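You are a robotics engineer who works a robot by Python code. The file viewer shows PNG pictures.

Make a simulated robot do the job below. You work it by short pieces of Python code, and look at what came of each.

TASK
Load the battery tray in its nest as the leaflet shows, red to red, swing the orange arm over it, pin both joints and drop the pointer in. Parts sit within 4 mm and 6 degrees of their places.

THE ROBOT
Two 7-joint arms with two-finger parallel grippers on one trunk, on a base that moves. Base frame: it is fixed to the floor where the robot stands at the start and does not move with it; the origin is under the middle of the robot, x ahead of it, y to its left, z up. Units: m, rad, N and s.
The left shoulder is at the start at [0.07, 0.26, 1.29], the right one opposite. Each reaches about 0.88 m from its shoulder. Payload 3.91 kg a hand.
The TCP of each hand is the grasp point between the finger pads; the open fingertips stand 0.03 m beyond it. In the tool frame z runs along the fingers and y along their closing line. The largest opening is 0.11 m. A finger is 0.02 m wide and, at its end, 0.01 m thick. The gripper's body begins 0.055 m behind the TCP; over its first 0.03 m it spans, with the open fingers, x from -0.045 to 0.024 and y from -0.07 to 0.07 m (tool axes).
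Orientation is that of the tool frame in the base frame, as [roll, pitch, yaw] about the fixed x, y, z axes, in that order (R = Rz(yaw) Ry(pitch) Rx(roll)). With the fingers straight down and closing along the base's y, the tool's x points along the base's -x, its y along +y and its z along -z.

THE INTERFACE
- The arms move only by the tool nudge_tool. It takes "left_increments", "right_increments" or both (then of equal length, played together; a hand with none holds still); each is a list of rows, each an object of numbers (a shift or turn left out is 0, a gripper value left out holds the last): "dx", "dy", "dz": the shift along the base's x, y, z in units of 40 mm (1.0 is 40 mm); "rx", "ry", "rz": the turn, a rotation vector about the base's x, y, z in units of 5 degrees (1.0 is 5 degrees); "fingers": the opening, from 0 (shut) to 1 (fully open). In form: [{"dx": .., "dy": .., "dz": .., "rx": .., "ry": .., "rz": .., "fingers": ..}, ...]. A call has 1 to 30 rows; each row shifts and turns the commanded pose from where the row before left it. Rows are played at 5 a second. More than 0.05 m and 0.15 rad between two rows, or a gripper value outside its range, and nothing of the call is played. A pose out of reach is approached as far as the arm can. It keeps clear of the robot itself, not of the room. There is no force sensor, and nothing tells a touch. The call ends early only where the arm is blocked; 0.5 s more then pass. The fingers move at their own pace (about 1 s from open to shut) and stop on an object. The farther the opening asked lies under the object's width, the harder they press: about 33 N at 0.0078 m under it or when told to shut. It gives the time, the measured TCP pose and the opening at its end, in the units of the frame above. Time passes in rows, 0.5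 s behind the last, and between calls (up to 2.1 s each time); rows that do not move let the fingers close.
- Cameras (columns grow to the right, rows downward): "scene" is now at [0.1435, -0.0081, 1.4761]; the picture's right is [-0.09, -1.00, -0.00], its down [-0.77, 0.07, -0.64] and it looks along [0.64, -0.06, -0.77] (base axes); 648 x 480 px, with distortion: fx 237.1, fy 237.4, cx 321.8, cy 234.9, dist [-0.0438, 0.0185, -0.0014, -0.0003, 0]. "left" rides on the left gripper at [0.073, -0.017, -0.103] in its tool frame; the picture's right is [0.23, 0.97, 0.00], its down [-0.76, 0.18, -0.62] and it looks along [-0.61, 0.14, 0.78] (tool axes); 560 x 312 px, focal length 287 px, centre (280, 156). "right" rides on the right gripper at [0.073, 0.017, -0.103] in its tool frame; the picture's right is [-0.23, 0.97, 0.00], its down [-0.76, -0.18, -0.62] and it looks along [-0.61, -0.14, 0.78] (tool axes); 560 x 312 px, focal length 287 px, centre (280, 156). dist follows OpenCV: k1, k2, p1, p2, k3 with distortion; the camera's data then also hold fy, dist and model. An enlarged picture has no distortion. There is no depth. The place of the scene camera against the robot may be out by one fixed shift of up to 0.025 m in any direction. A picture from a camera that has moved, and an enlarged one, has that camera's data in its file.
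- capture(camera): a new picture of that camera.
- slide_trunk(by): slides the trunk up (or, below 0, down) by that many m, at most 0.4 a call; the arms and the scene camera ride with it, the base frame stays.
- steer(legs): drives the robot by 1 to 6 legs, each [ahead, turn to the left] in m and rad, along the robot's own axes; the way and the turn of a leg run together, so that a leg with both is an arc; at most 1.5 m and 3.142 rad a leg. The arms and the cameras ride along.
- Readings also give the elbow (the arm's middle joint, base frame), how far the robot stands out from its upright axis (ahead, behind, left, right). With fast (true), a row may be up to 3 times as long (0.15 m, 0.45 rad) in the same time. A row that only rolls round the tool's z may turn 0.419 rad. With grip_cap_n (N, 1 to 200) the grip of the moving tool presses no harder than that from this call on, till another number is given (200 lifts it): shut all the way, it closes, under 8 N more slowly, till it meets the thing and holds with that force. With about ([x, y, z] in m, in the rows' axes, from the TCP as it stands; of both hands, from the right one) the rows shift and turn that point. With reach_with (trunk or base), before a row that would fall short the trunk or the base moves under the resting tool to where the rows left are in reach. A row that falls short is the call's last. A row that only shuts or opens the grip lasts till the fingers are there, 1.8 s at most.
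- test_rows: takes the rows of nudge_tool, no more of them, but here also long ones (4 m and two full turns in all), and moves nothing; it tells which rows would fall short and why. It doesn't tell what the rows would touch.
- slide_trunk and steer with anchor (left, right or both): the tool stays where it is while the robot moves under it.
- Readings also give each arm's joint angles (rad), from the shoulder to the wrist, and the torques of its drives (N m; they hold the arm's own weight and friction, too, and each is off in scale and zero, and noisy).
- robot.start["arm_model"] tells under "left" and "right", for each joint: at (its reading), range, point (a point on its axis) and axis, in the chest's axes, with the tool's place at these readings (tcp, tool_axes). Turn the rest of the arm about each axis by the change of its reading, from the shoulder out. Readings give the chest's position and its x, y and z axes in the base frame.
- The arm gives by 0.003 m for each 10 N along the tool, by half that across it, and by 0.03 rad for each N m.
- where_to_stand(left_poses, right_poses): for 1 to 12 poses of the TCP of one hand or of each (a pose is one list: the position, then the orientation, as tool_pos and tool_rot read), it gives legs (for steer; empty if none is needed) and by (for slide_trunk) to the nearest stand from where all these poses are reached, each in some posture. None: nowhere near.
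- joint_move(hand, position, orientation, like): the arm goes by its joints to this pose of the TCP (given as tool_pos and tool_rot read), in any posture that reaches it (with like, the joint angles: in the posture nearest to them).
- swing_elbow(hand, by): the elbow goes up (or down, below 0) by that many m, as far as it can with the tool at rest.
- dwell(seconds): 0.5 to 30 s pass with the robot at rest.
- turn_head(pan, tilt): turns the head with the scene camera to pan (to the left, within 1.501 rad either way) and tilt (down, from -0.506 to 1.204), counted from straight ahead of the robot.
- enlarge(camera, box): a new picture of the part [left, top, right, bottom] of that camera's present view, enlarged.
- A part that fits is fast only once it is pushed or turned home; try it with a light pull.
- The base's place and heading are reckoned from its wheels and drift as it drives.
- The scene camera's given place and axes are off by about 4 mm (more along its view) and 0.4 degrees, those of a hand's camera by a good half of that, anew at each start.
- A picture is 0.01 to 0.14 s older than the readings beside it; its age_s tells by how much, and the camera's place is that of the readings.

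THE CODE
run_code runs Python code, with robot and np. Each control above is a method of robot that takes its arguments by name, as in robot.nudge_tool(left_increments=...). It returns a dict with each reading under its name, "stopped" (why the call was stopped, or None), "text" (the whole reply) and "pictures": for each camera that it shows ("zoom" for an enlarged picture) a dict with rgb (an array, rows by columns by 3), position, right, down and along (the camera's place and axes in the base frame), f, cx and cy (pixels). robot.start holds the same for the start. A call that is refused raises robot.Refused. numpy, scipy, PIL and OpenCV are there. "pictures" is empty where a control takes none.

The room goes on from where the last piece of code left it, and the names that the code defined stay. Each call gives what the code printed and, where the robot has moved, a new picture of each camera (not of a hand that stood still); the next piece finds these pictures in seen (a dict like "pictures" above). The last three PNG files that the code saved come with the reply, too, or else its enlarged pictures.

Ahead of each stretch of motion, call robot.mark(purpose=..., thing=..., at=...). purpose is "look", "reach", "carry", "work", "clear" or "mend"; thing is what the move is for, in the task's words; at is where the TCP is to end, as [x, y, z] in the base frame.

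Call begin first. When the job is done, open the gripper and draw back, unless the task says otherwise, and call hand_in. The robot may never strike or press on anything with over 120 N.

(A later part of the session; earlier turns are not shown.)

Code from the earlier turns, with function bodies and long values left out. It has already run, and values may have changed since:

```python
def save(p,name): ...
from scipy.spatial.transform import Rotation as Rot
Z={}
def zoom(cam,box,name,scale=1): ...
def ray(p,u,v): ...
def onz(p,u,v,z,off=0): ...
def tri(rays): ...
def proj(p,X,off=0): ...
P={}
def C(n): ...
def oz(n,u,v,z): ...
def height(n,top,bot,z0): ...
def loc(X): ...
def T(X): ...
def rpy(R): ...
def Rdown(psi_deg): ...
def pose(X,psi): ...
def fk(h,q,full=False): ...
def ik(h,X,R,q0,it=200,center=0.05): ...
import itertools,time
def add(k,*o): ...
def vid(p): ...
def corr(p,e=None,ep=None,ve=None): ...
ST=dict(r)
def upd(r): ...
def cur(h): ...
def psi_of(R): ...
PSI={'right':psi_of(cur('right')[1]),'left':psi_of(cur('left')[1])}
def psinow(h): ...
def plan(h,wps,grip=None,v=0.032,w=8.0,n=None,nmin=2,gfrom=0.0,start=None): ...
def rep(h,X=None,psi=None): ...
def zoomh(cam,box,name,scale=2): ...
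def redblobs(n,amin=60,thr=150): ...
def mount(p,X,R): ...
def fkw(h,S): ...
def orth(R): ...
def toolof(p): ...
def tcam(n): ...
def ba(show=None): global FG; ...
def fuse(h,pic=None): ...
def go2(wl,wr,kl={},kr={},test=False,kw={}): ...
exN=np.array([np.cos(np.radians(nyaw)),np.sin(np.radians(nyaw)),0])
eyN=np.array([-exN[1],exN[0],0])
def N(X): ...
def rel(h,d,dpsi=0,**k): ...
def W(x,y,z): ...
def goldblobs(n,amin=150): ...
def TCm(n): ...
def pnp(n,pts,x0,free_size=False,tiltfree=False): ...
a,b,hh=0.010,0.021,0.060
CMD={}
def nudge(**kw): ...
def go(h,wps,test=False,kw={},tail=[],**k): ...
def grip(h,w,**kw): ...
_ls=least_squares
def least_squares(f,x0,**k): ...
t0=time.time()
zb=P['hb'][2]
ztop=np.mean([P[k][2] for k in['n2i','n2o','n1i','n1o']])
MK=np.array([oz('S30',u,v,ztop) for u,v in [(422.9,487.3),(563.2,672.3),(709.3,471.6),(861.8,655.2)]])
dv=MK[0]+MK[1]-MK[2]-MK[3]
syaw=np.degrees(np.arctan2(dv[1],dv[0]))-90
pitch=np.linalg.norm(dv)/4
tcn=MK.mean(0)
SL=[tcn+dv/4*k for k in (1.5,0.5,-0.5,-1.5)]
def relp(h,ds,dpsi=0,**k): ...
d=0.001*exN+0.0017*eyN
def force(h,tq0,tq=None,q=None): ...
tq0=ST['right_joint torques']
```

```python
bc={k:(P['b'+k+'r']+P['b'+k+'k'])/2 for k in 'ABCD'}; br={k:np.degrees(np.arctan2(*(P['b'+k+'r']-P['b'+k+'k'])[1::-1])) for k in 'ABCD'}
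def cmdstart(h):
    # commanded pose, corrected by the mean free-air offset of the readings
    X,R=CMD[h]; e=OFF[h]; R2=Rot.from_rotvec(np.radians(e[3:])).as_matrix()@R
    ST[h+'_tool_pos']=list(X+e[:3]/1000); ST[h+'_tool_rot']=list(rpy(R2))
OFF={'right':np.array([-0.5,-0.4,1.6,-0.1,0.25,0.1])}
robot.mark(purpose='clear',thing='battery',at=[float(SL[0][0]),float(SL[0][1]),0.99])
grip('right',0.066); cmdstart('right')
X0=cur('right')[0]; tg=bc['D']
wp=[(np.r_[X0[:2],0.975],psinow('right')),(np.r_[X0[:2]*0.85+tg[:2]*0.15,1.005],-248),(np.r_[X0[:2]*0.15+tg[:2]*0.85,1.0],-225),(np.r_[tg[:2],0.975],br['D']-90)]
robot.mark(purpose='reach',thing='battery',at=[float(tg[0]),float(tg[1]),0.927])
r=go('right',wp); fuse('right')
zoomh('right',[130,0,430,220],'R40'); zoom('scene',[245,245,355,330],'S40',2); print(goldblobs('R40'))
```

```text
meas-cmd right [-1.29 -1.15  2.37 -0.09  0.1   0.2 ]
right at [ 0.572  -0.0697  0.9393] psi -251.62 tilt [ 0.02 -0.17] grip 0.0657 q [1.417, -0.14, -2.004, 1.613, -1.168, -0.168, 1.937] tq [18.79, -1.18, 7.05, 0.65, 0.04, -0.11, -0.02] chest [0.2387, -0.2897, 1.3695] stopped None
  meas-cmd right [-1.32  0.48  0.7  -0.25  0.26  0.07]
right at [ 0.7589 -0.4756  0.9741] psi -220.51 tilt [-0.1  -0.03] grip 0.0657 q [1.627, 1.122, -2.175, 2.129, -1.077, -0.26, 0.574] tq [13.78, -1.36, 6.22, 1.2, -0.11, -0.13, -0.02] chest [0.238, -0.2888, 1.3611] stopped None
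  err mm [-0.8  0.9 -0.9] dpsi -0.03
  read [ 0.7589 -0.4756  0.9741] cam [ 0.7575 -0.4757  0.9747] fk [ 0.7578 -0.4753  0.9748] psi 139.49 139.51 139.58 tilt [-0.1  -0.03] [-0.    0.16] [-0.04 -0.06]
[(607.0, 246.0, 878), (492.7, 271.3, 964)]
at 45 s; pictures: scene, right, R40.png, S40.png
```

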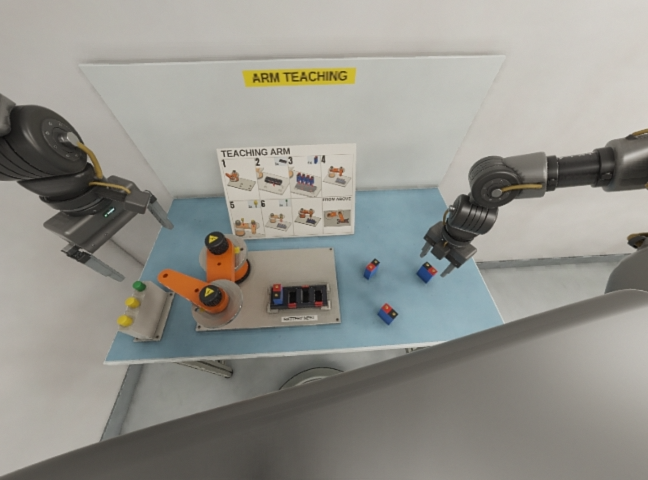

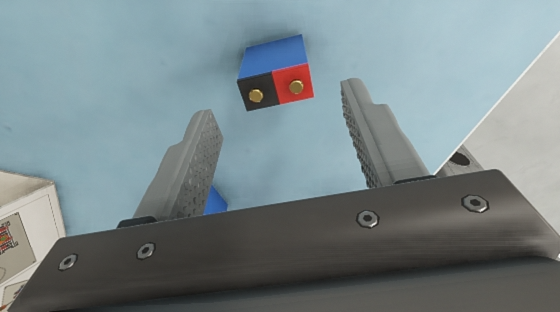

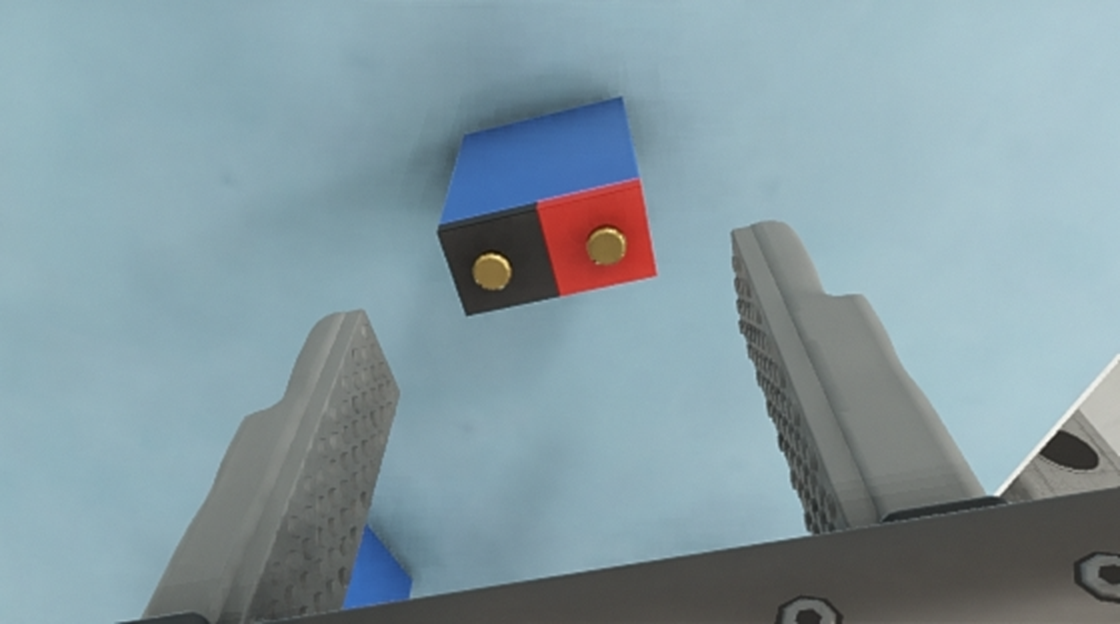

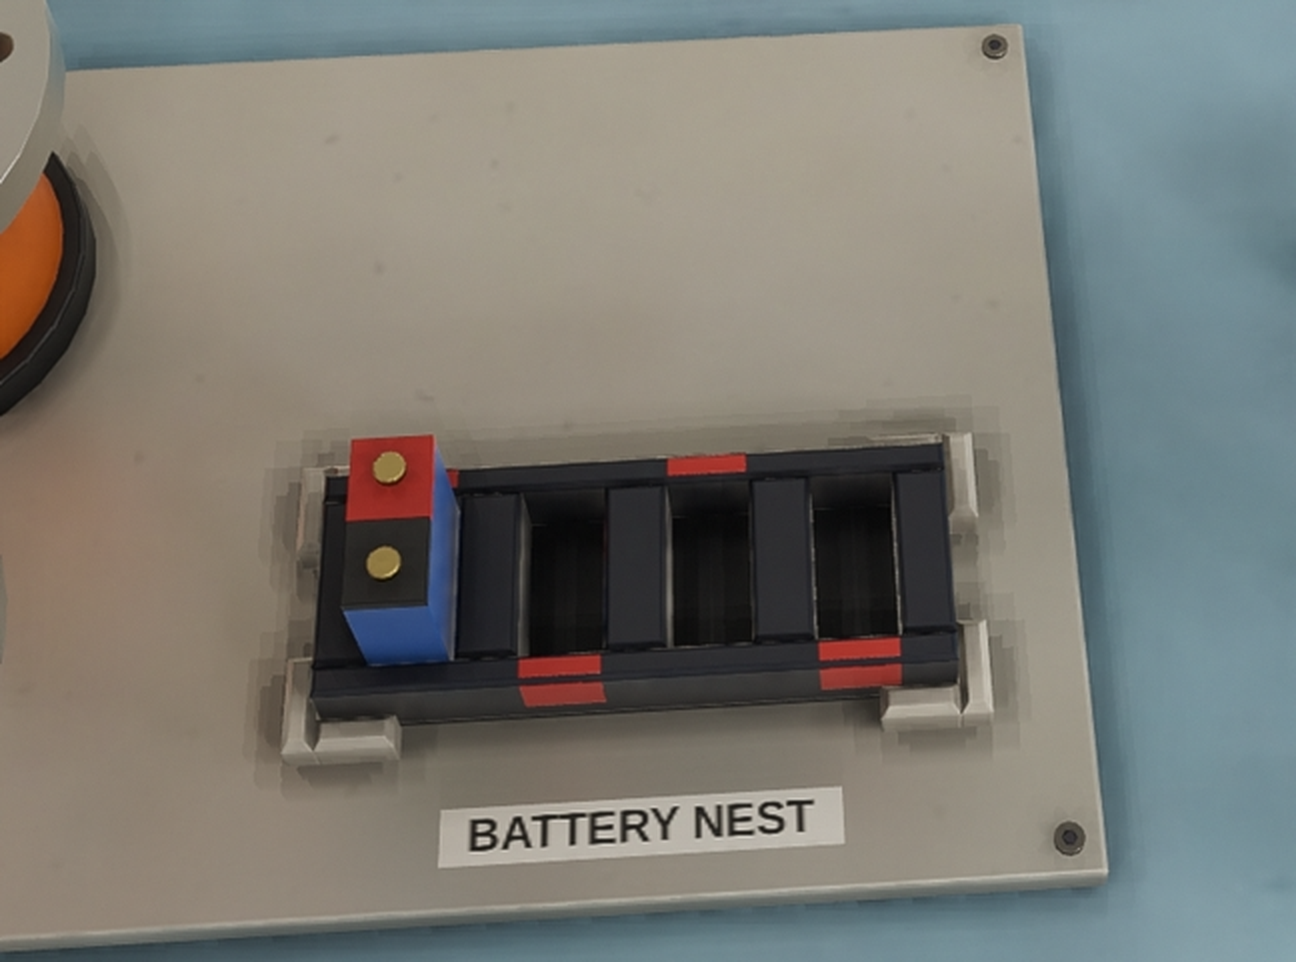

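```python
def bpts(c): return [(m,)+tuple(uv) for m,uv in zip([(a,-b,0),(a,b,0),(-a,b,0),(-a,-b,0),(a,-b,hh),(a,b,hh)],c)]
x,e=pnp('R40',bpts([(438,231),(641,185),(657,275),(467,316),(464,135),(623,97)]),[0,0,0.05,0]); print(x,e)
def pick(x):
    X,R=cur('right'); d=R@np.array([x[0],x[1],x[2]-0.0068]); print('descent',d)
    relp('right',[d*[1,1,0.5],d],dpsi=-x[3],v=0.02)
    r=grip('right',0); return r
pick(x)
zoomh('right',[130,0,430,220],'R41'); print(goldblobs('R41'),goldblobs('R32'))
```

```text
[ 0.001  -0.0009  0.0551 -0.0774] 0.621736237312291
descent [ 0.0013  0.     -0.0483]
  meas-cmd right [-1.61 -0.25  1.33 -0.19  0.14 -0.01]
right at [ 0.7599 -0.4763  0.9264] psi -220.51 tilt [0.02 0.03] grip 0.0657 q [1.491, 1.084, -2.18, 2.025, -0.958, -0.314, 0.494] tq [13.17, 0.34, 6.1, 1.04, 0.09, -0.08, -0.11] chest [0.2379, -0.2891, 1.3611] stopped None
  err mm [ 0.4 -0.7  0.3] dpsi -0.11
  meas-cmd right [-1.61 -0.45  0.83 -0.37  0.21  0.39]
right at [ 0.7599 -0.4765  0.9259] psi -220.11 tilt [-0.05 -0.15] grip 0.0416 q [1.489, 1.084, -2.178, 2.023, -0.956, -0.314, 0.485] tq [14.25, 1.23, 6.03, 1.68, -0.05, -0.06, -0.05] chest [0.2381, -0.2891, 1.3611] stopped None
[(626.8, 378.1, 288), (483.7, 417.1, 909)] [(622.8, 367.5, 216), (479.8, 410.5, 1252)]
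at 48 s; pictures: scene, right, R41.png
```

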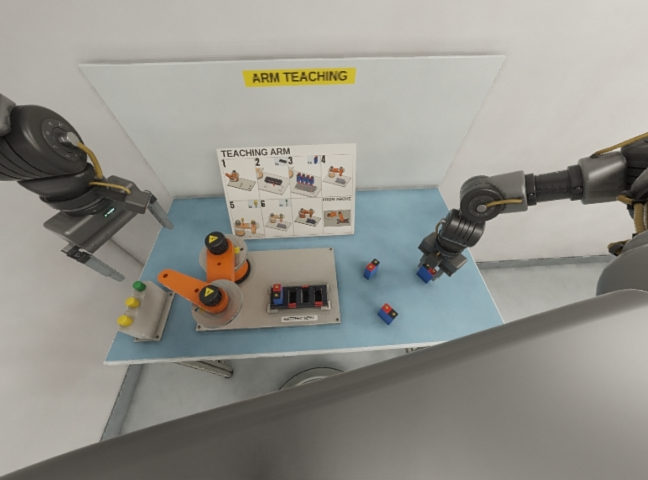

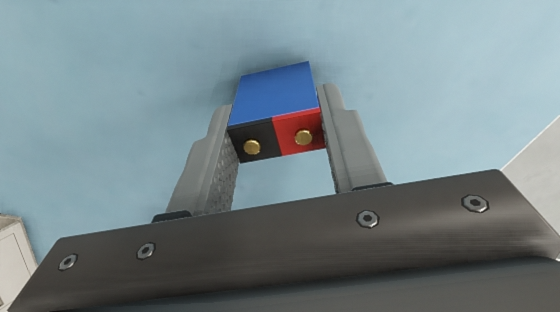

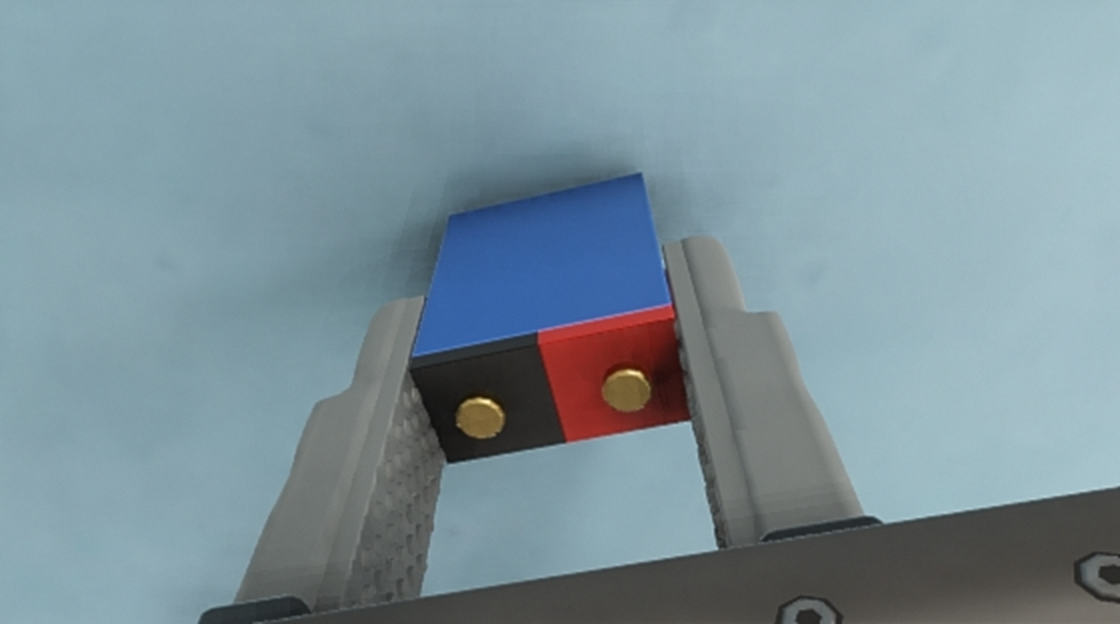

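```python
xh,e=pnp('R41',bpts([(410,369),(672,317),(690,420),(448,464),(450,215),(642,172)]),[0,0,0.005,0]); print(xh,e)
def slots(n,fr):
    rb=sorted([(u,v) for u,v,s in redblobs(n,thr=140) if 1000<s<1500 and (455<v<490 or 640<v<680)]); print(rb)
    off=P['FR']-oz(n,*fr,P['FR'][2]); print('off',off)
    print([N(oz(n,u,v,ztop)+off).round(1) for u,v in rb])
slots('S40',(1069,838))
def carry(k,xh,dy=0.0005,via=1.02):
    cmdstart('right'); X0=cur('right')[0]; ps=syaw-270; R=Rdown(ps); tg=SL[k]+dy*eyN-R@np.r_[xh[:2]+[0,0.0004],0]; p0=psinow('right')
    wp=[(np.r_[X0[:2],0.96],p0),(np.r_[X0[:2]*0.8+tg[:2]*0.2,via],p0*0.8+ps*0.2),(np.r_[X0[:2]*0.15+tg[:2]*0.85,via],p0*0.1+ps*0.9),(np.r_[tg[:2],0.99],ps),(np.r_[tg[:2],0.972],ps)]
    rows=plan('right',wp); t=robot.test_rows(right_increments=rows)['text']; print(t)
    if 'every row' not in t: return
    robot.mark(purpose='carry',thing='battery',at=[float(tg[0]),float(tg[1]),0.941])
    go('right',wp); fuse('right')
OFF['right']=np.array([-0.9,-0.3,1.4,-0.15,0.25,0.1])
carry(1,xh)
zoomh('right',[130,0,430,220],'R42'); zoom('scene',[245,245,355,330],'S42',2)
```

```text
[-0.0009 -0.0003  0.0066  0.2116] 1.3187491357422232
[(np.float64(559.6), np.float64(666.3)), (np.float64(707.1), np.float64(465.1)), (np.float64(859.6), np.float64(649.2))]
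off [ 0.     -0.0002  0.    ]
[array([-28. ,  20.3, 896.4]), array([ 23. , -16.7, 896.4]), array([-27.7, -53.8, 896.4])]
every row is in reach
  meas-cmd right [-3.52 -0.58  1.6   0.06  0.47  0.32]
right at [ 0.5819 -0.1064  0.9722] psi -251.51 tilt [-0.18  0.06] grip 0.0416 q [1.51, -0.042, -1.981, 1.831, -1.185, -0.161, 2.039] tq [20.15, -0.01, 7.68, 0.73, -0.09, 0.01, -0.02] chest [0.2379, -0.289, 1.3645] stopped None
  err mm [-2.6 -0.3  0.2] dpsi 0.22
  read [ 0.5819 -0.1064  0.9722] cam [ 0.5814 -0.1073  0.971 ] fk [ 0.581  -0.1063  0.9727] psi 108.49 108.5 108.36 tilt [-0.18  0.06] [-0.04  0.2 ] [-0.2   0.18]
at 52 s; pictures: scene, right, R42.png, S42.png
```

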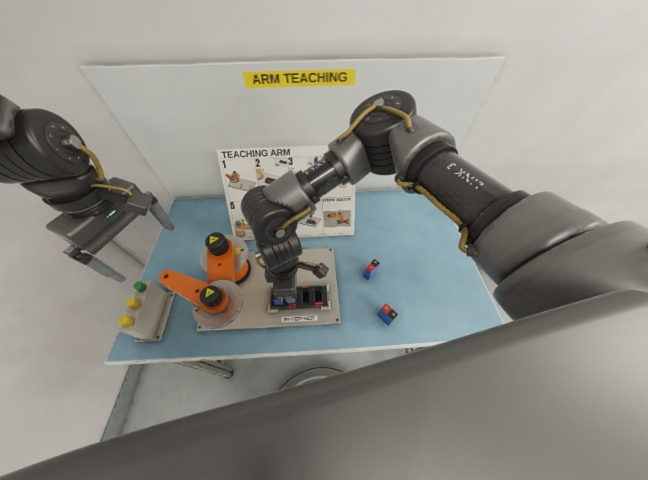

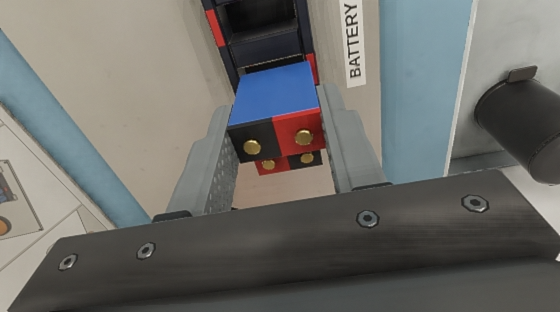

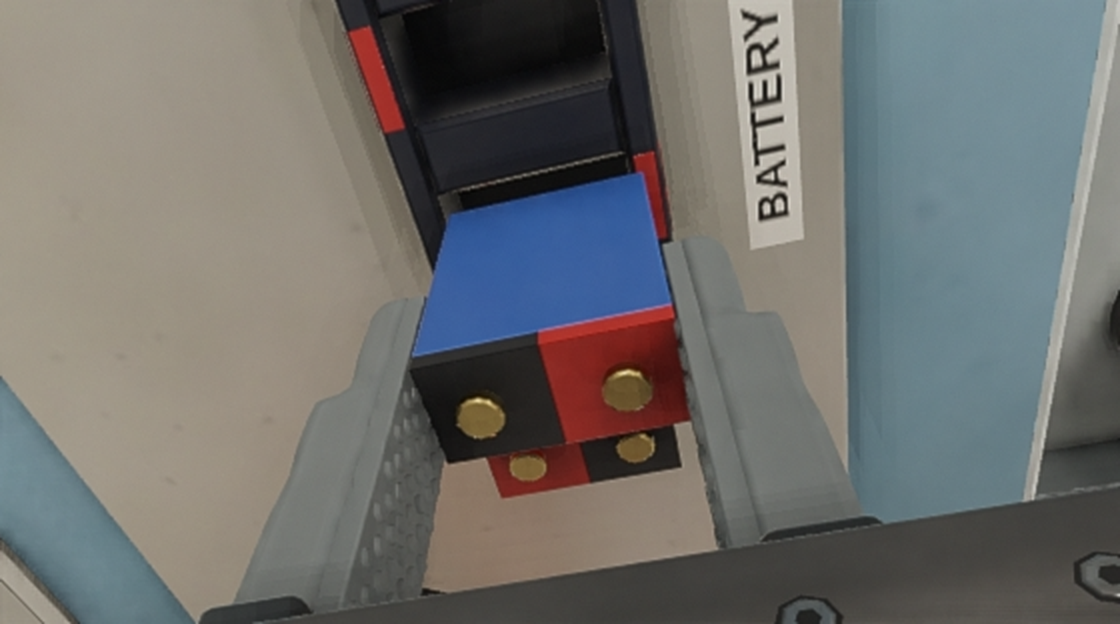

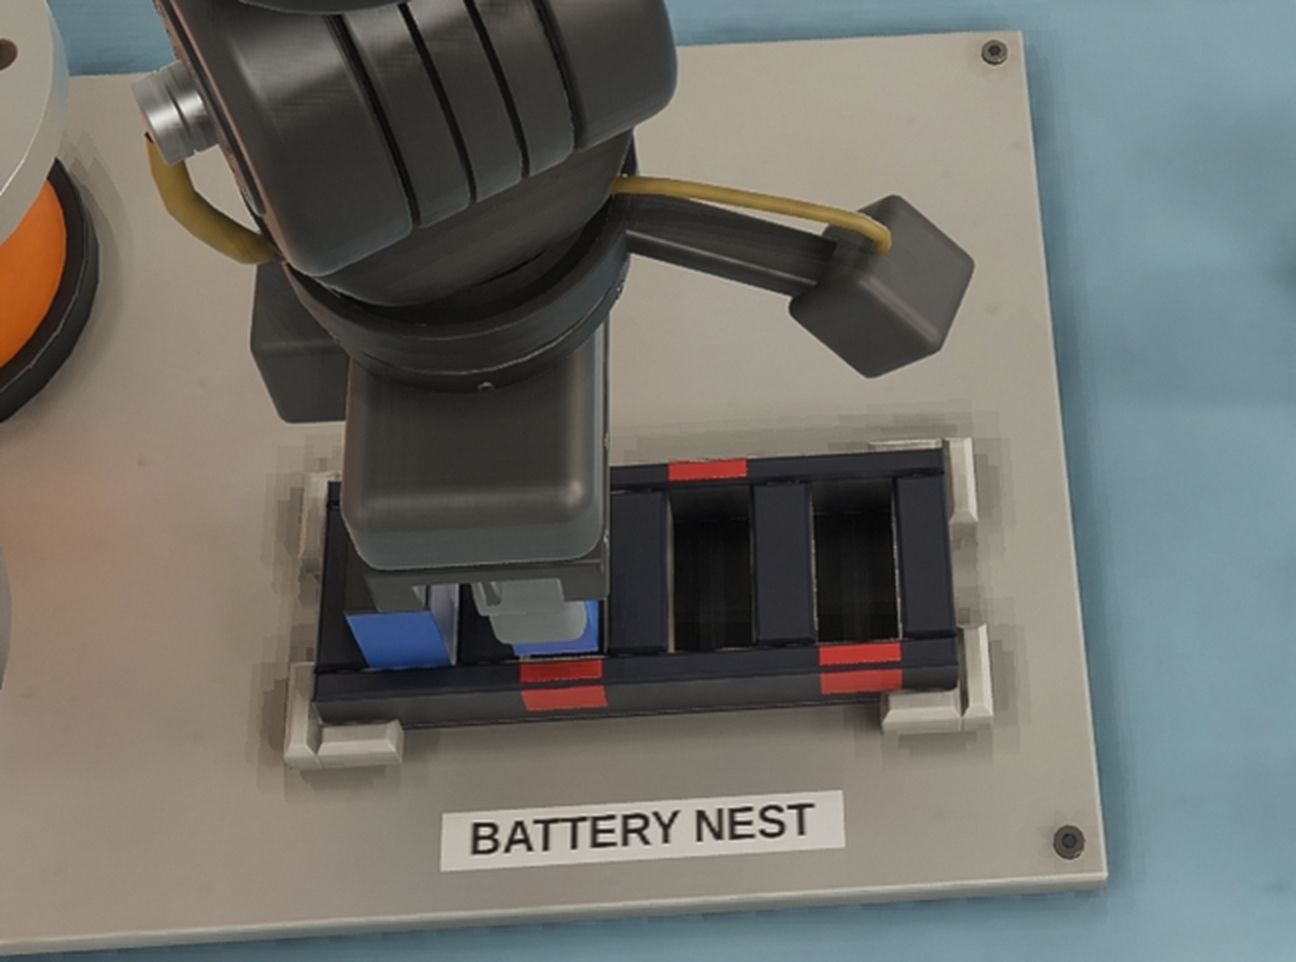

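```python
def slotoff(n,obs,foot):
    pts=[((x/1000,y/1000,0),u,v) for x,y,u,v in obs]
    s,e=pnp(n,pts,[0,0,0.075,0]); p=TCm(n)
    f=np.array([onz_t(p,u,v,foot[2]) for u,v in foot[3:]]); fc=f.mean(0)-[0.01,0,0]
    print('slot',s,e,'foot',fc,np.linalg.norm(f[0]-f[1]),'=> move tool x,y mm',((s[:2]-fc[:2])*1000).round(1),'gap',round((s[2]-foot[2])*1000,1))
    return s[:3]-fc,s[3]
def onz_t(p,u,v,z): return onz(p,u,v,z)
slotoff('R32',[(26.9,23.1,629,74),(26.9,27.5,652,69),(10.1,-27.5,421,206),(10.1,-23.1,442,202)],(0,0,0.066,(449,210),(641,166)))
slotoff('R33',[(26.9,23.1,639,85),(26.9,27.5,662,80),(10.1,-27.5,412,227),(10.1,-23.1,434,222)],(0,0,0.066,(449,210),(641,166)))
dd,dy=slotoff('R42',[(47.1,-27.5,349,31),(47.1,-23.1,371,27),(26.9,-23.1,404,130),(26.9,-27.5,385,133),(10.1,23.1,633,154),(10.1,27.5,655,152)],(0,0,0.0655,(450,215),(642,172)))
off=P['FR']-oz('S42',1068,842,P['FR'][2])
print([N(oz('S42',u,v,0.9055)+off) for u,v in [(517,656),(598,652)]])
```

```text
slot [-0.0006 -0.001   0.0755 -0.1515] 1.297842125463717 foot [0.0007 0.0001 0.066 ] 0.0416286033223378 => move tool x,y mm [-1.3 -1.1] gap 9.5
slot [ 0.0013 -0.0002  0.0594 -0.0722] 0.9904282643551596 foot [0.0007 0.0001 0.066 ] 0.0416286033223378 => move tool x,y mm [ 0.6 -0.2] gap -6.6
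slot [-0.0002 -0.0032  0.075  -0.1096] 1.755270999005802 foot [-0.0003  0.      0.0655] 0.04163464438614763 => move tool x,y mm [ 0.1 -3.2] gap 9.5
[array([-26.9326,  30.0325, 905.5   ]), array([-27.0061,  10.233 , 905.5   ])]
at 52 s; pictures: none, as the robot has not moved
```

```python
def insert(dd,dyaw=0):
    X,R=cur('right'); d=R@np.r_[dd[:2],0]; gap=dd[2]; tq0=ST['right_joint torques']
    relp('right',[d+[0,0,-0.004],d+[0,0,-gap-0.007]],dpsi=-dyaw,n=4); f=force('right',tq0); print('force',f)
    z=cur('right')[0][2]; lag=z-(X[2]-gap-0.007); print('lag',lag)
    if lag>0.003 or f[2]>8: print('HOLD'); return False
    relp('right',[[0,0,-0.0165]],n=4); print('force',force('right',tq0)); fuse('right'); return True
insert(np.array([-0.0001,-0.0032,0.0095]),0.1)
zoomh('right',[130,0,430,220],'R43')
```

```text
meas-cmd right [-3.92  0.81  1.5   0.03  0.58  0.53]
right at [ 0.5845 -0.1039  0.9556] psi -251.39 tilt [-0.29  0.02] grip 0.0416 q [1.478, -0.044, -2.002, 1.784, -1.168, -0.178, 1.995] tq [19.71, -1.34, 7.28, 0.53, 0.06, -0.13, -0.01] chest [0.238, -0.2891, 1.3645] stopped None
  err mm [-0.1  1.9  0.5] dpsi 0.26
force [ 0.9 -1.6  2.4]
lag 0.0005199787708165537
  meas-cmd right [-3.12  1.01  2.    0.06  0.47  0.53]
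right at [ 0.5853 -0.1037  0.9396] psi -251.39 tilt [-0.18  0.06] grip 0.0416 q [1.447, -0.049, -2.019, 1.751, -1.152, -0.197, 1.967] tq [18.33, -1.88, 6.59, -0.09, 0.21, -0.22, -0.07] chest [0.2379, -0.2892, 1.3646] stopped None
  err mm [0.8 0.2 0.5] dpsi -0.00
force [ 1.1 -3.4  7.7]
  read [ 0.5853 -0.1037  0.9396] cam [ 0.5856 -0.1047  0.9396] fk [ 0.5843 -0.1043  0.941 ] psi 108.61 108.42 108.58 tilt [-0.18  0.06] [-0.05  0.09] [-0.19  0.07]
at 54 s; pictures: scene, right, R43.png
```

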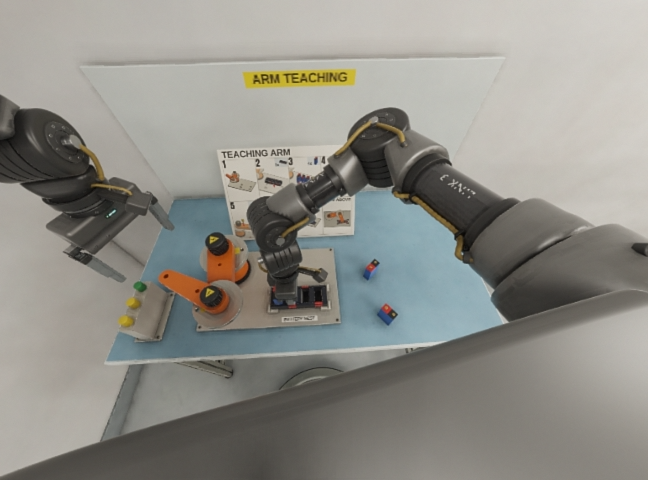

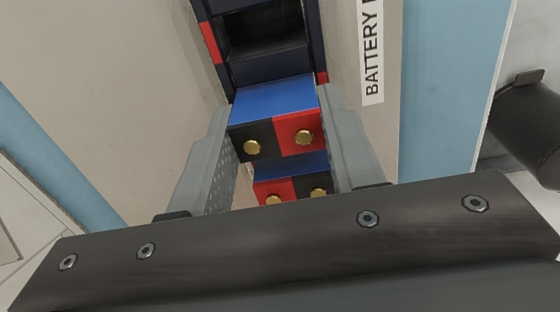

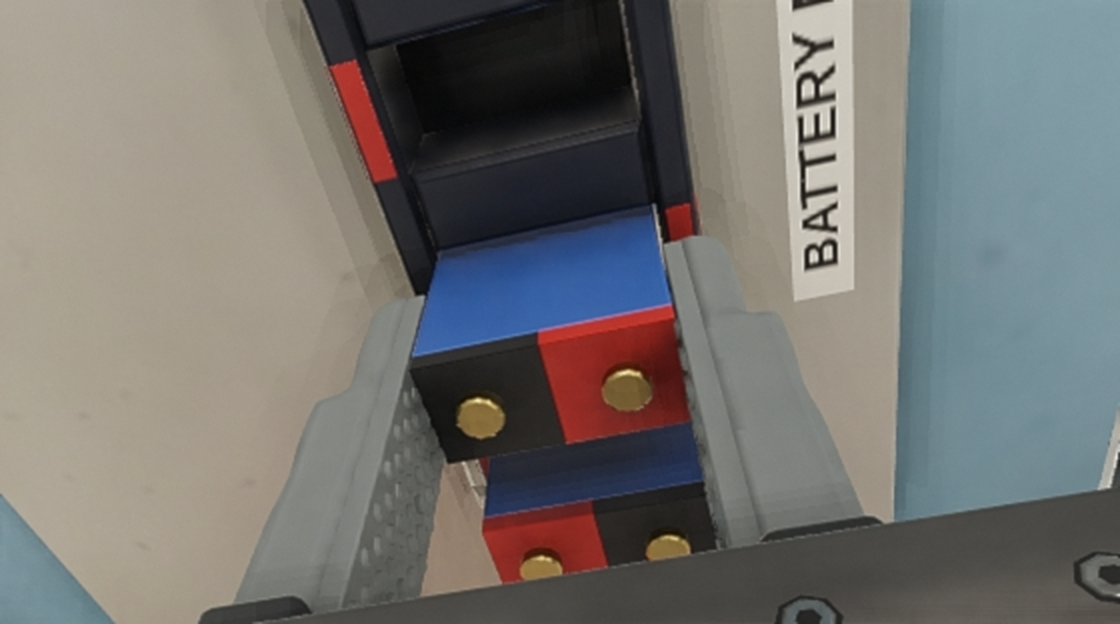

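```python
robot.mark(purpose='clear',thing='battery',at=[float(SL[1][0]),float(SL[1][1]),0.99])
grip('right',0.066)
X0=cur('right')[0]; tg=bc['A']; p0=psinow('right'); p1=br['A']-270
wp=[(np.r_[X0[:2],0.975],p0),(np.r_[X0[:2]*0.8+tg[:2]*0.2,0.995],p0*0.8+p1*0.2),(np.r_[X0[:2]*0.2+tg[:2]*0.8,0.985],p0*0.15+p1*0.85),(np.r_[tg[:2],0.97],p1)]
go('right',wp,test=True)
go('right',wp+[(np.r_[tg[:2],0.927],p1),(np.r_[tg[:2],0.99],p1)],test=True)
```

```text
meas-cmd right [-2.82  1.51  1.4   0.01  0.45  0.53]
right at [ 0.5856 -0.1032  0.939 ] psi -251.39 tilt [-0.16  0.01] grip 0.0658 q [1.445, -0.049, -2.021, 1.747, -1.152, -0.199, 1.967] tq [19.19, -0.6, 7.16, 0.82, 0.07, -0.05, -0.07] chest [0.2379, -0.2892, 1.3645] stopped None
12 every row is in reach
15 right hand would fall short: row 15 (row 15: joint 3, 4 at its end (1 is at the shoulder); short by 0.015 m and 0.0 rad; the last pose is in reach with the trunk moved by 0.05 m; with reach_with the robot looks for a place from which the rows are in reach)
at 55 s; pictures: scene, right
```

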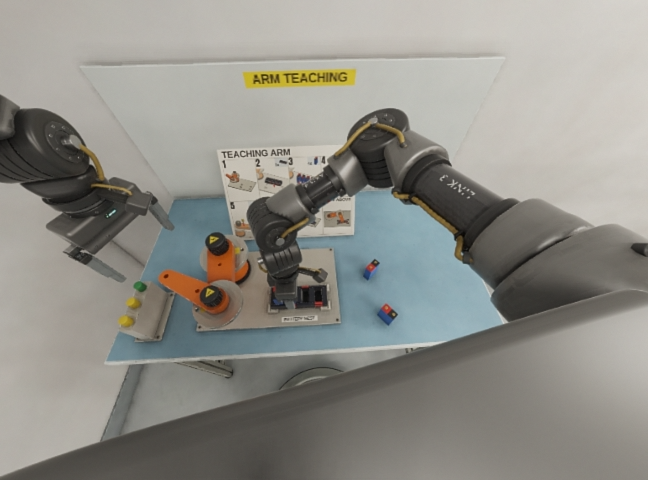

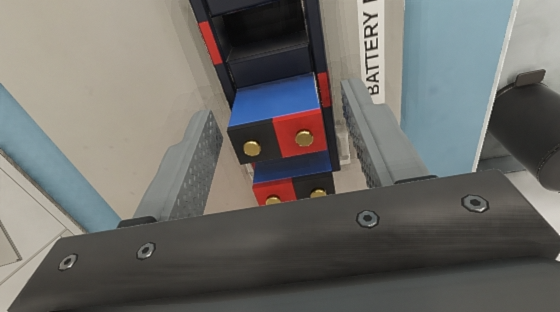

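```python
r=robot.slide_trunk(by=0.05); upd(r); CMD.clear(); rep('right'); rep('left')
X0=cur('right')[0]; p0=psinow('right')
wp=[(np.r_[X0[:2]*0.5+tg[:2]*0.5,0.995],p0*0.5+p1*0.5),(np.r_[tg[:2],0.972],p1)]
robot.mark(purpose='reach',thing='battery',at=[float(tg[0]),float(tg[1]),0.927])
r=go('right',wp); fuse('right')
zoomh('right',[130,0,430,220],'R50'); zoom('scene',[245,245,355,330],'S50',2)
```

```text
right at [ 0.5854 -0.1049  0.9886] psi -251.39 tilt [-0.16  0.01] grip 0.0658 q [1.459, -0.052, -2.028, 1.758, -1.145, -0.192, 1.979] tq [19.78, -0.74, 7.28, 0.87, -0.1, 0.05, -0.03] chest [0.2384, -0.2892, 1.4109] stopped None
left at [0.5006 0.125  1.2487] psi 83.11 tilt [-0.15 -0.04] grip 0.11 q [2.143, 0.611, -1.993, 2.222, -1.229, 0.326, -2.201] tq [23.25, -3.15, 7.77, -3.89, 0.1, 0.01, 0.15] chest [0.2384, -0.2892, 1.4109] stopped None
  meas-cmd right [-1.09 -0.07 -1.    0.14 -0.16 -0.35]
right at [ 0.6009 -0.3735  0.971 ] psi -213.75 tilt [0.16 0.14] grip 0.0658 q [1.351, 0.578, -2.215, 2.381, -1.126, -0.672, 1.232] tq [15.43, 0.69, 4.12, 3.4, -0.1, 0.01, -0.01] chest [0.2379, -0.2897, 1.4114] stopped None
  err mm [-1.1 -0.1 -1. ] dpsi -0.35
  read [ 0.6009 -0.3735  0.971 ] cam [ 0.6011 -0.3745  0.9729] fk [ 0.6001 -0.375   0.9729] psi 146.25 146.13 146.32 tilt [0.16 0.14] [0.29 0.32] [0.18 0.14]
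at 59 s; pictures: scene, right, left, R50.png, S50.png
```

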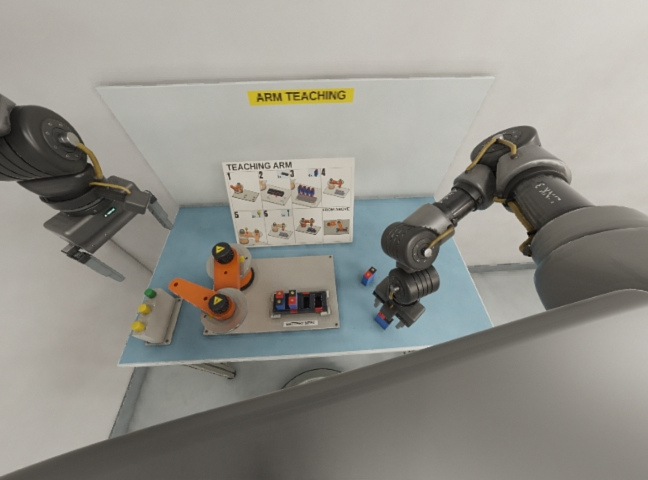

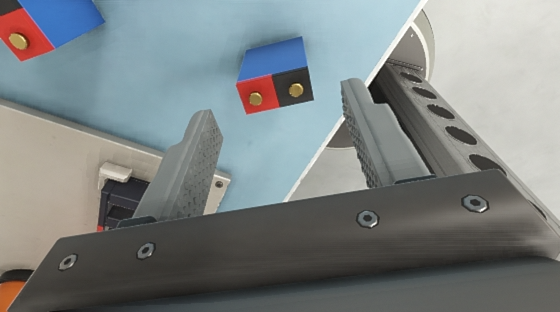

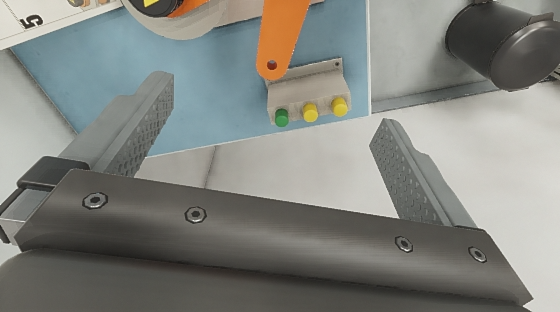

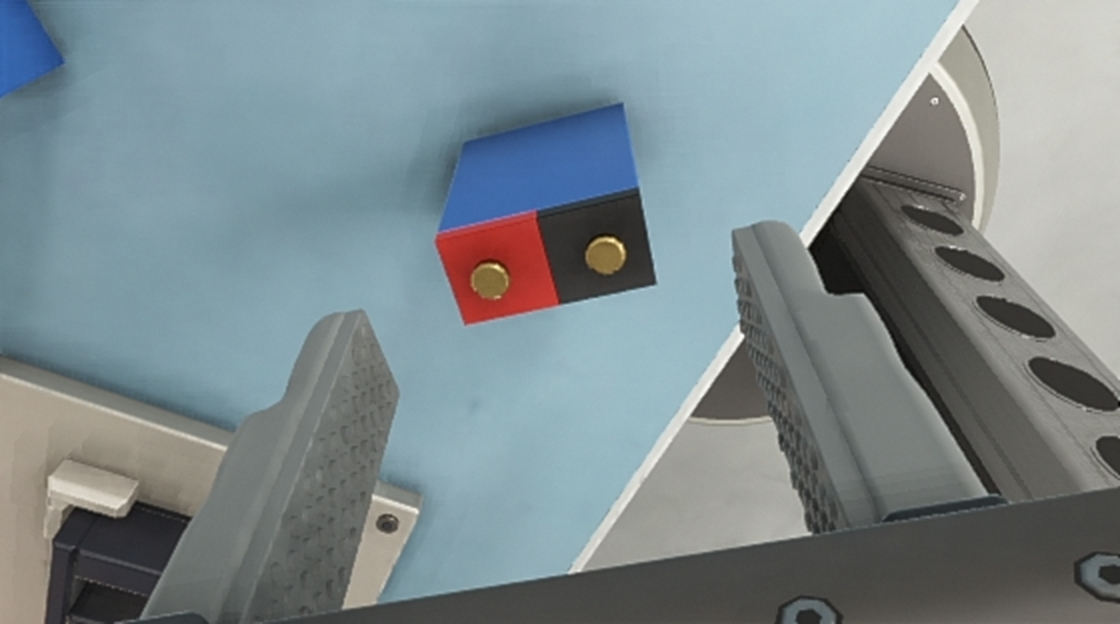

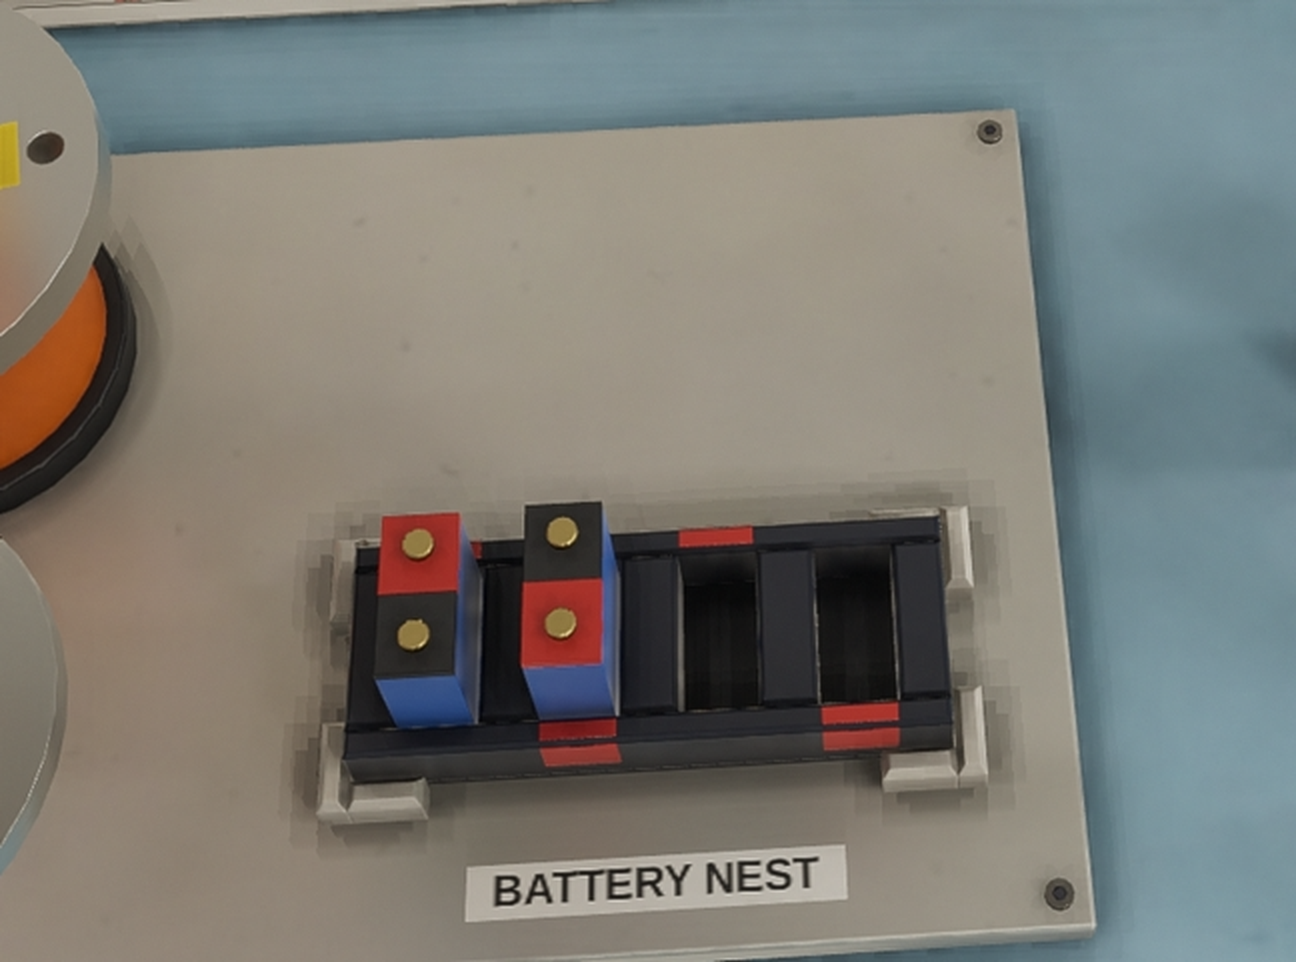

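```python
x,e=pnp('R50',bpts([(435,239),(639,194),(657,284),(465,325),(464,142),(624,102)]),[0,0,0.05,0]); print(x,e)
add('FR',('R50',387,523),('S50',1059,893));add('BR',('S50',989,131));add('sh',('S50',45,147));add('bAr',('R50',490,280));add('bAk',('R50',606,255));add('bDk',('R40',492.5,271));add('bDr',('R40',607,246))
add('lTL',('S50',466,867));add('lBL',('S50',465,922));add('lTR',('S50',846,845));add('lBR',('S50',848,899))
pick(x)
def carry(k,xh,dy=0.0005,via=1.01):
    fuse('right'); X0=cur('right')[0]; ps=syaw-270; R=Rdown(ps); tg=SL[k]+dy*eyN-R@np.r_[xh[:2]+[0,0.0004],0]; p0=psinow('right')
    wp=[(np.r_[X0[:2],0.955],p0),(np.r_[X0[:2]*0.75+tg[:2]*0.25,via],p0*0.75+ps*0.25),(np.r_[X0[:2]*0.2+tg[:2]*0.8,via],p0*0.1+ps*0.9),(np.r_[tg[:2],0.987],ps),(np.r_[tg[:2],0.972],ps)]
    rows=plan('right',wp); t=robot.test_rows(right_increments=rows)['text']; print(t)
    if 'every row' not in t: return
    robot.mark(purpose='carry',thing='battery',at=[float(tg[0]),float(tg[1]),0.941])
    go('right',wp); fuse('right')
if 0.040<ST['right_grip_width']<0.043:
    carry(2,np.zeros(2),via=1.0)
    zoomh('right',[130,0,430,220],'R52'); zoom('scene',[245,245,355,330],'S52',2)
```

```text
[ 0.0003 -0.0013  0.0526 -0.1259] 2.0721863405456133
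descent [ 0.0011  0.001  -0.0458]
  meas-cmd right [ 0.27  0.1   0.53  0.09 -0.13 -0.47]
right at [ 0.6034 -0.3723  0.9267] psi -213.75 tilt [0.13 0.09] grip 0.0658 q [1.236, 0.604, -2.194, 2.238, -1.04, -0.709, 1.051] tq [15.13, 2.17, 4.33, 3.94, 0.07, -0.12, -0.04] chest [0.2381, -0.2896, 1.4114] stopped None
  err mm [1.3 0.7 0.6] dpsi -0.11
  meas-cmd right [-0.13 -0.1   0.43  0.09 -0.13 -0.13]
right at [ 0.603  -0.3725  0.9266] psi -213.40 tilt [0.13 0.09] grip 0.0413 q [1.234, 0.604, -2.194, 2.238, -1.04, -0.709, 1.045] tq [14.93, 1.86, 4.48, 3.4, 0.01, -0.06, -0.1] chest [0.2386, -0.2897, 1.4101] stopped None
  read [ 0.603  -0.3725  0.9266] cam [ 0.6029 -0.3738  0.9286] fk [ 0.6025 -0.3731  0.9272] psi 146.6 146.54 146.59 tilt [0.13 0.09] [0.17 0.29] [0.13 0.14]
every row is in reach
  meas-cmd right [-1.33  2.89  1.34  0.13  0.09 -0.22]
right at [ 0.595  -0.1367  0.9719] psi -251.79 tilt [-0.3   0.08] grip 0.0413 q [1.396, 0.042, -2.012, 1.817, -1.171, -0.272, 1.946] tq [19.01, -0.89, 7.08, 0.99, 0.1, -0.09, -0.08] chest [0.2369, -0.2897, 1.4086] stopped None
  err mm [-1.2  3.6 -0.1] dpsi -0.07
  read [ 0.595  -0.1367  0.9719] cam [ 0.595  -0.1379  0.9719] fk [ 0.5927 -0.1382  0.9703] psi 108.21 108.18 108.19 tilt [-0.3   0.08] [-0.11  0.07] [-0.29 -0.02]
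at 64 s; pictures: scene, right, R52.png, S52.png
```

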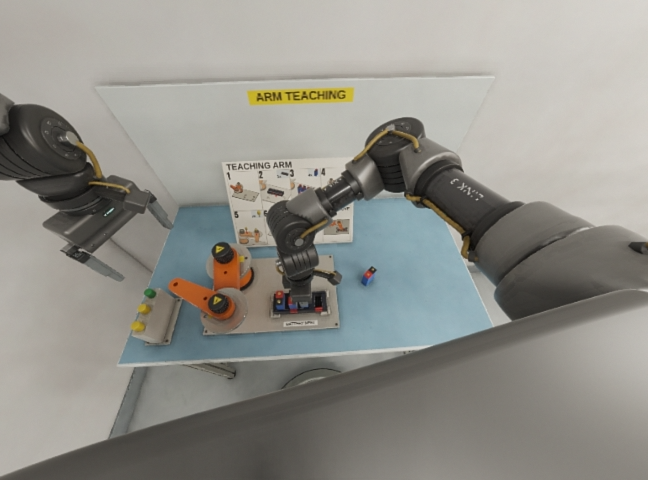

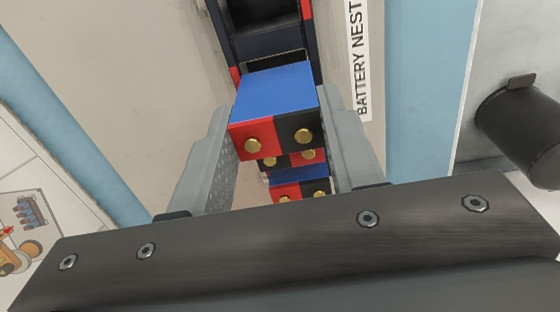

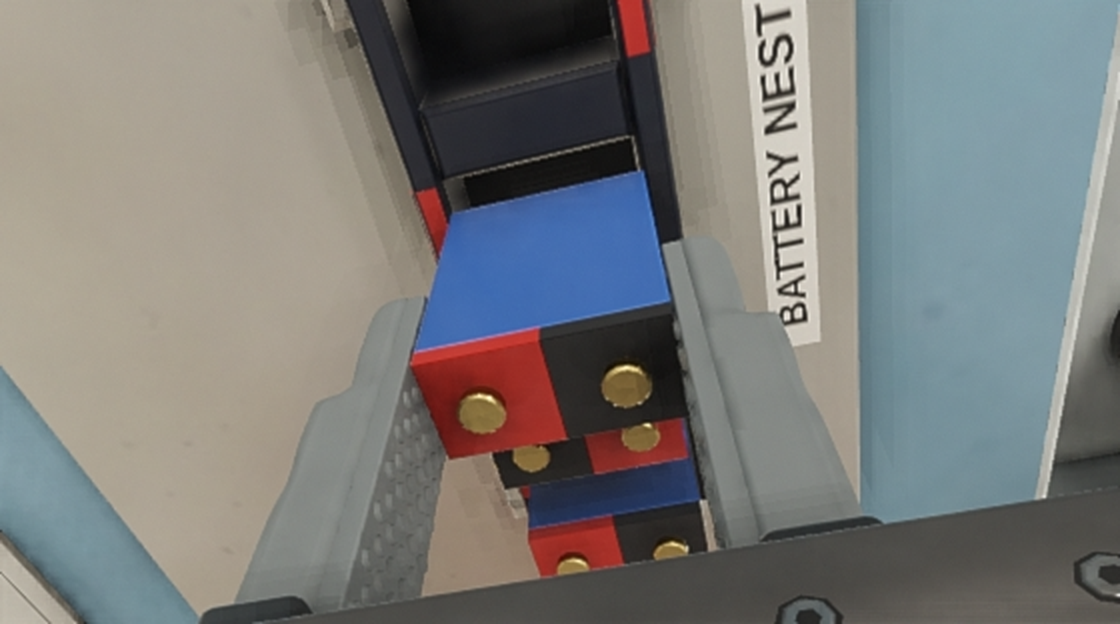

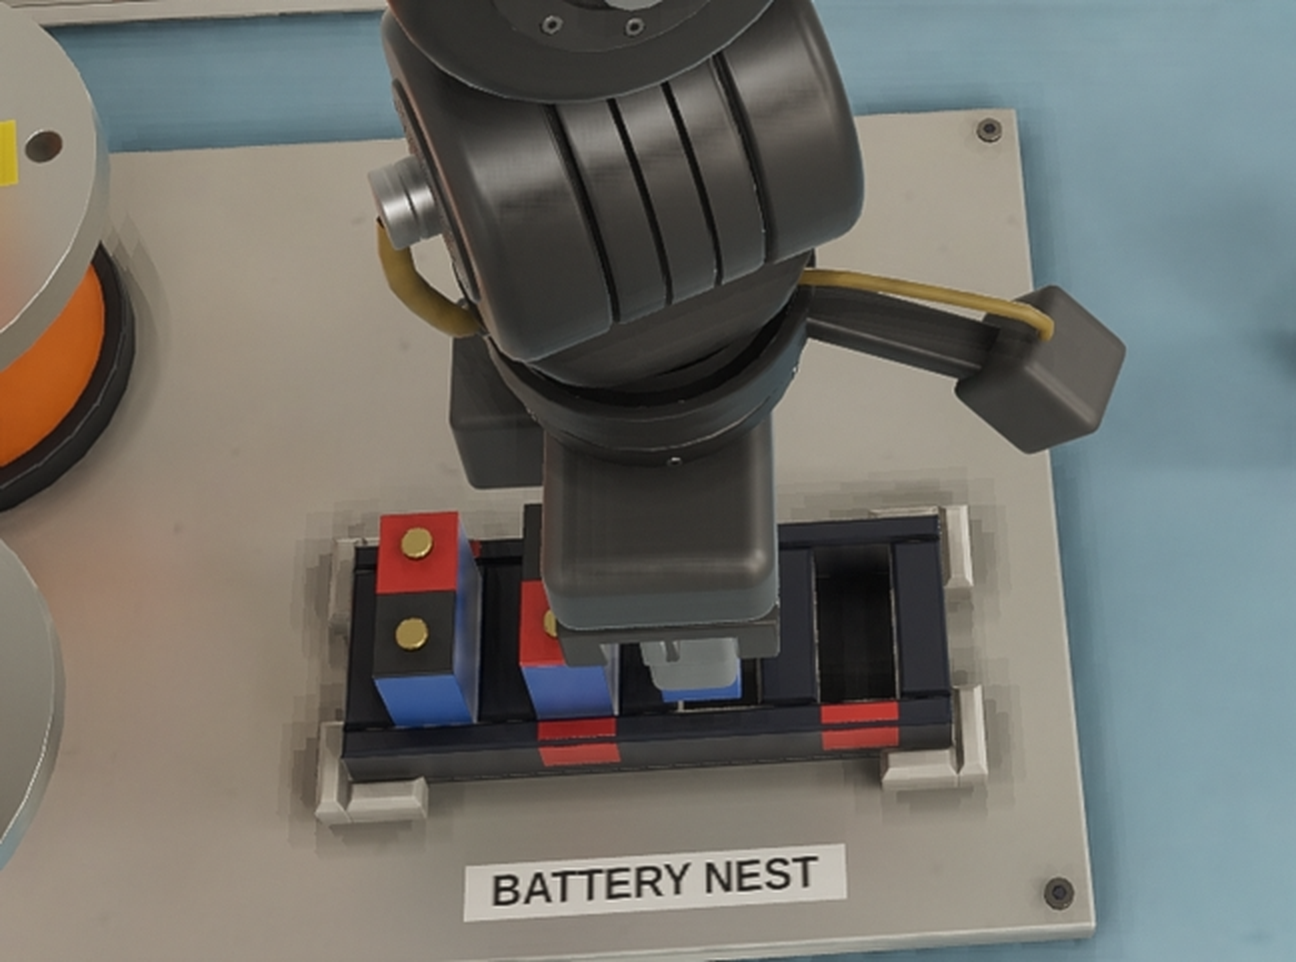

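```python
xh,e=pnp('R52',bpts([(412,364),(670,313),(688,417),(450,460),(453,212),(641,170)]),[0,0,0.005,0]); print(xh,e)
dd,dy=slotoff('R52',[(26.9,23.1,627,57),(26.9,27.5,650,52),(10.1,-27.5,415,193),(10.1,-23.1,436,188)],(0,0,0.0665,(453,212),(641,170)))
off=P['FR']-oz('S52',1058,892,P['FR'][2])
print([N(oz('S52',u,v,0.9055)+off) for u,v in [(663,701),(740,697)]],N(oz('S52',859,711,ztop)+off),N(SL[2]))
```

```text
[-0.0012 -0.0004  0.0084  0.3223] 2.635025037725711
slot [ 0.0031 -0.001   0.0741 -0.0045] 1.1078007186454215 foot [-0.0002  0.0003  0.0665] 0.04091455765636496 => move tool x,y mm [ 3.3 -1.3] gap 7.6
[array([-24.5815,  -2.7009, 905.5   ]), array([-24.6201, -22.693 , 905.5   ])] [-26.893  -53.4431 896.3637] [ -2.4971 -17.0034 896.3637]
at 64 s; pictures: none, as the robot has not moved
```

```python
ok=insert(np.array([0.0036,-0.0013,0.0083]),0.0)
zoomh('right',[130,0,430,220],'R53')
```

```text
meas-cmd right [ 1.81  1.51  0.25  0.24  0.12 -0.22]
right at [ 0.6005 -0.1411  0.9555] psi -251.79 tilt [-0.34  0.19] grip 0.0413 q [1.367, 0.056, -2.03, 1.787, -1.147, -0.295, 1.902] tq [19.78, -0.16, 6.76, 1.16, -0.39, 0.04, -0.07] chest [0.2395, -0.2884, 1.4087] stopped None
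  err mm [ 3.1 -0.8 -1.1] dpsi 0.02
force [-0.9  2.  -2.6]
lag -0.0011002212380709642
  meas-cmd right [-0.49  0.91  2.85  0.11 -0.41 -0.22]
right at [ 0.5982 -0.1417  0.9416] psi -251.79 tilt [0.2  0.06] grip 0.0413 q [1.344, 0.042, -2.063, 1.744, -1.114, -0.307, 1.874] tq [16.66, -0.52, 4.56, 0.9, -0.36, 0.1, -0.04] chest [0.2366, -0.2896, 1.413] stopped None
  err mm [-2.3 -0.6  2.6] dpsi 0.00
force [0.2 2.  6.4]
  read [ 0.5982 -0.1417  0.9416] cam [ 0.5989 -0.1416  0.9418] fk [ 0.5979 -0.1419  0.9424] psi 108.21 108.25 108.31 tilt [0.2  0.06] [ 0.15 -0.1 ] [ 0.16 -0.13]
at 66 s; pictures: scene, right, R53.png
```

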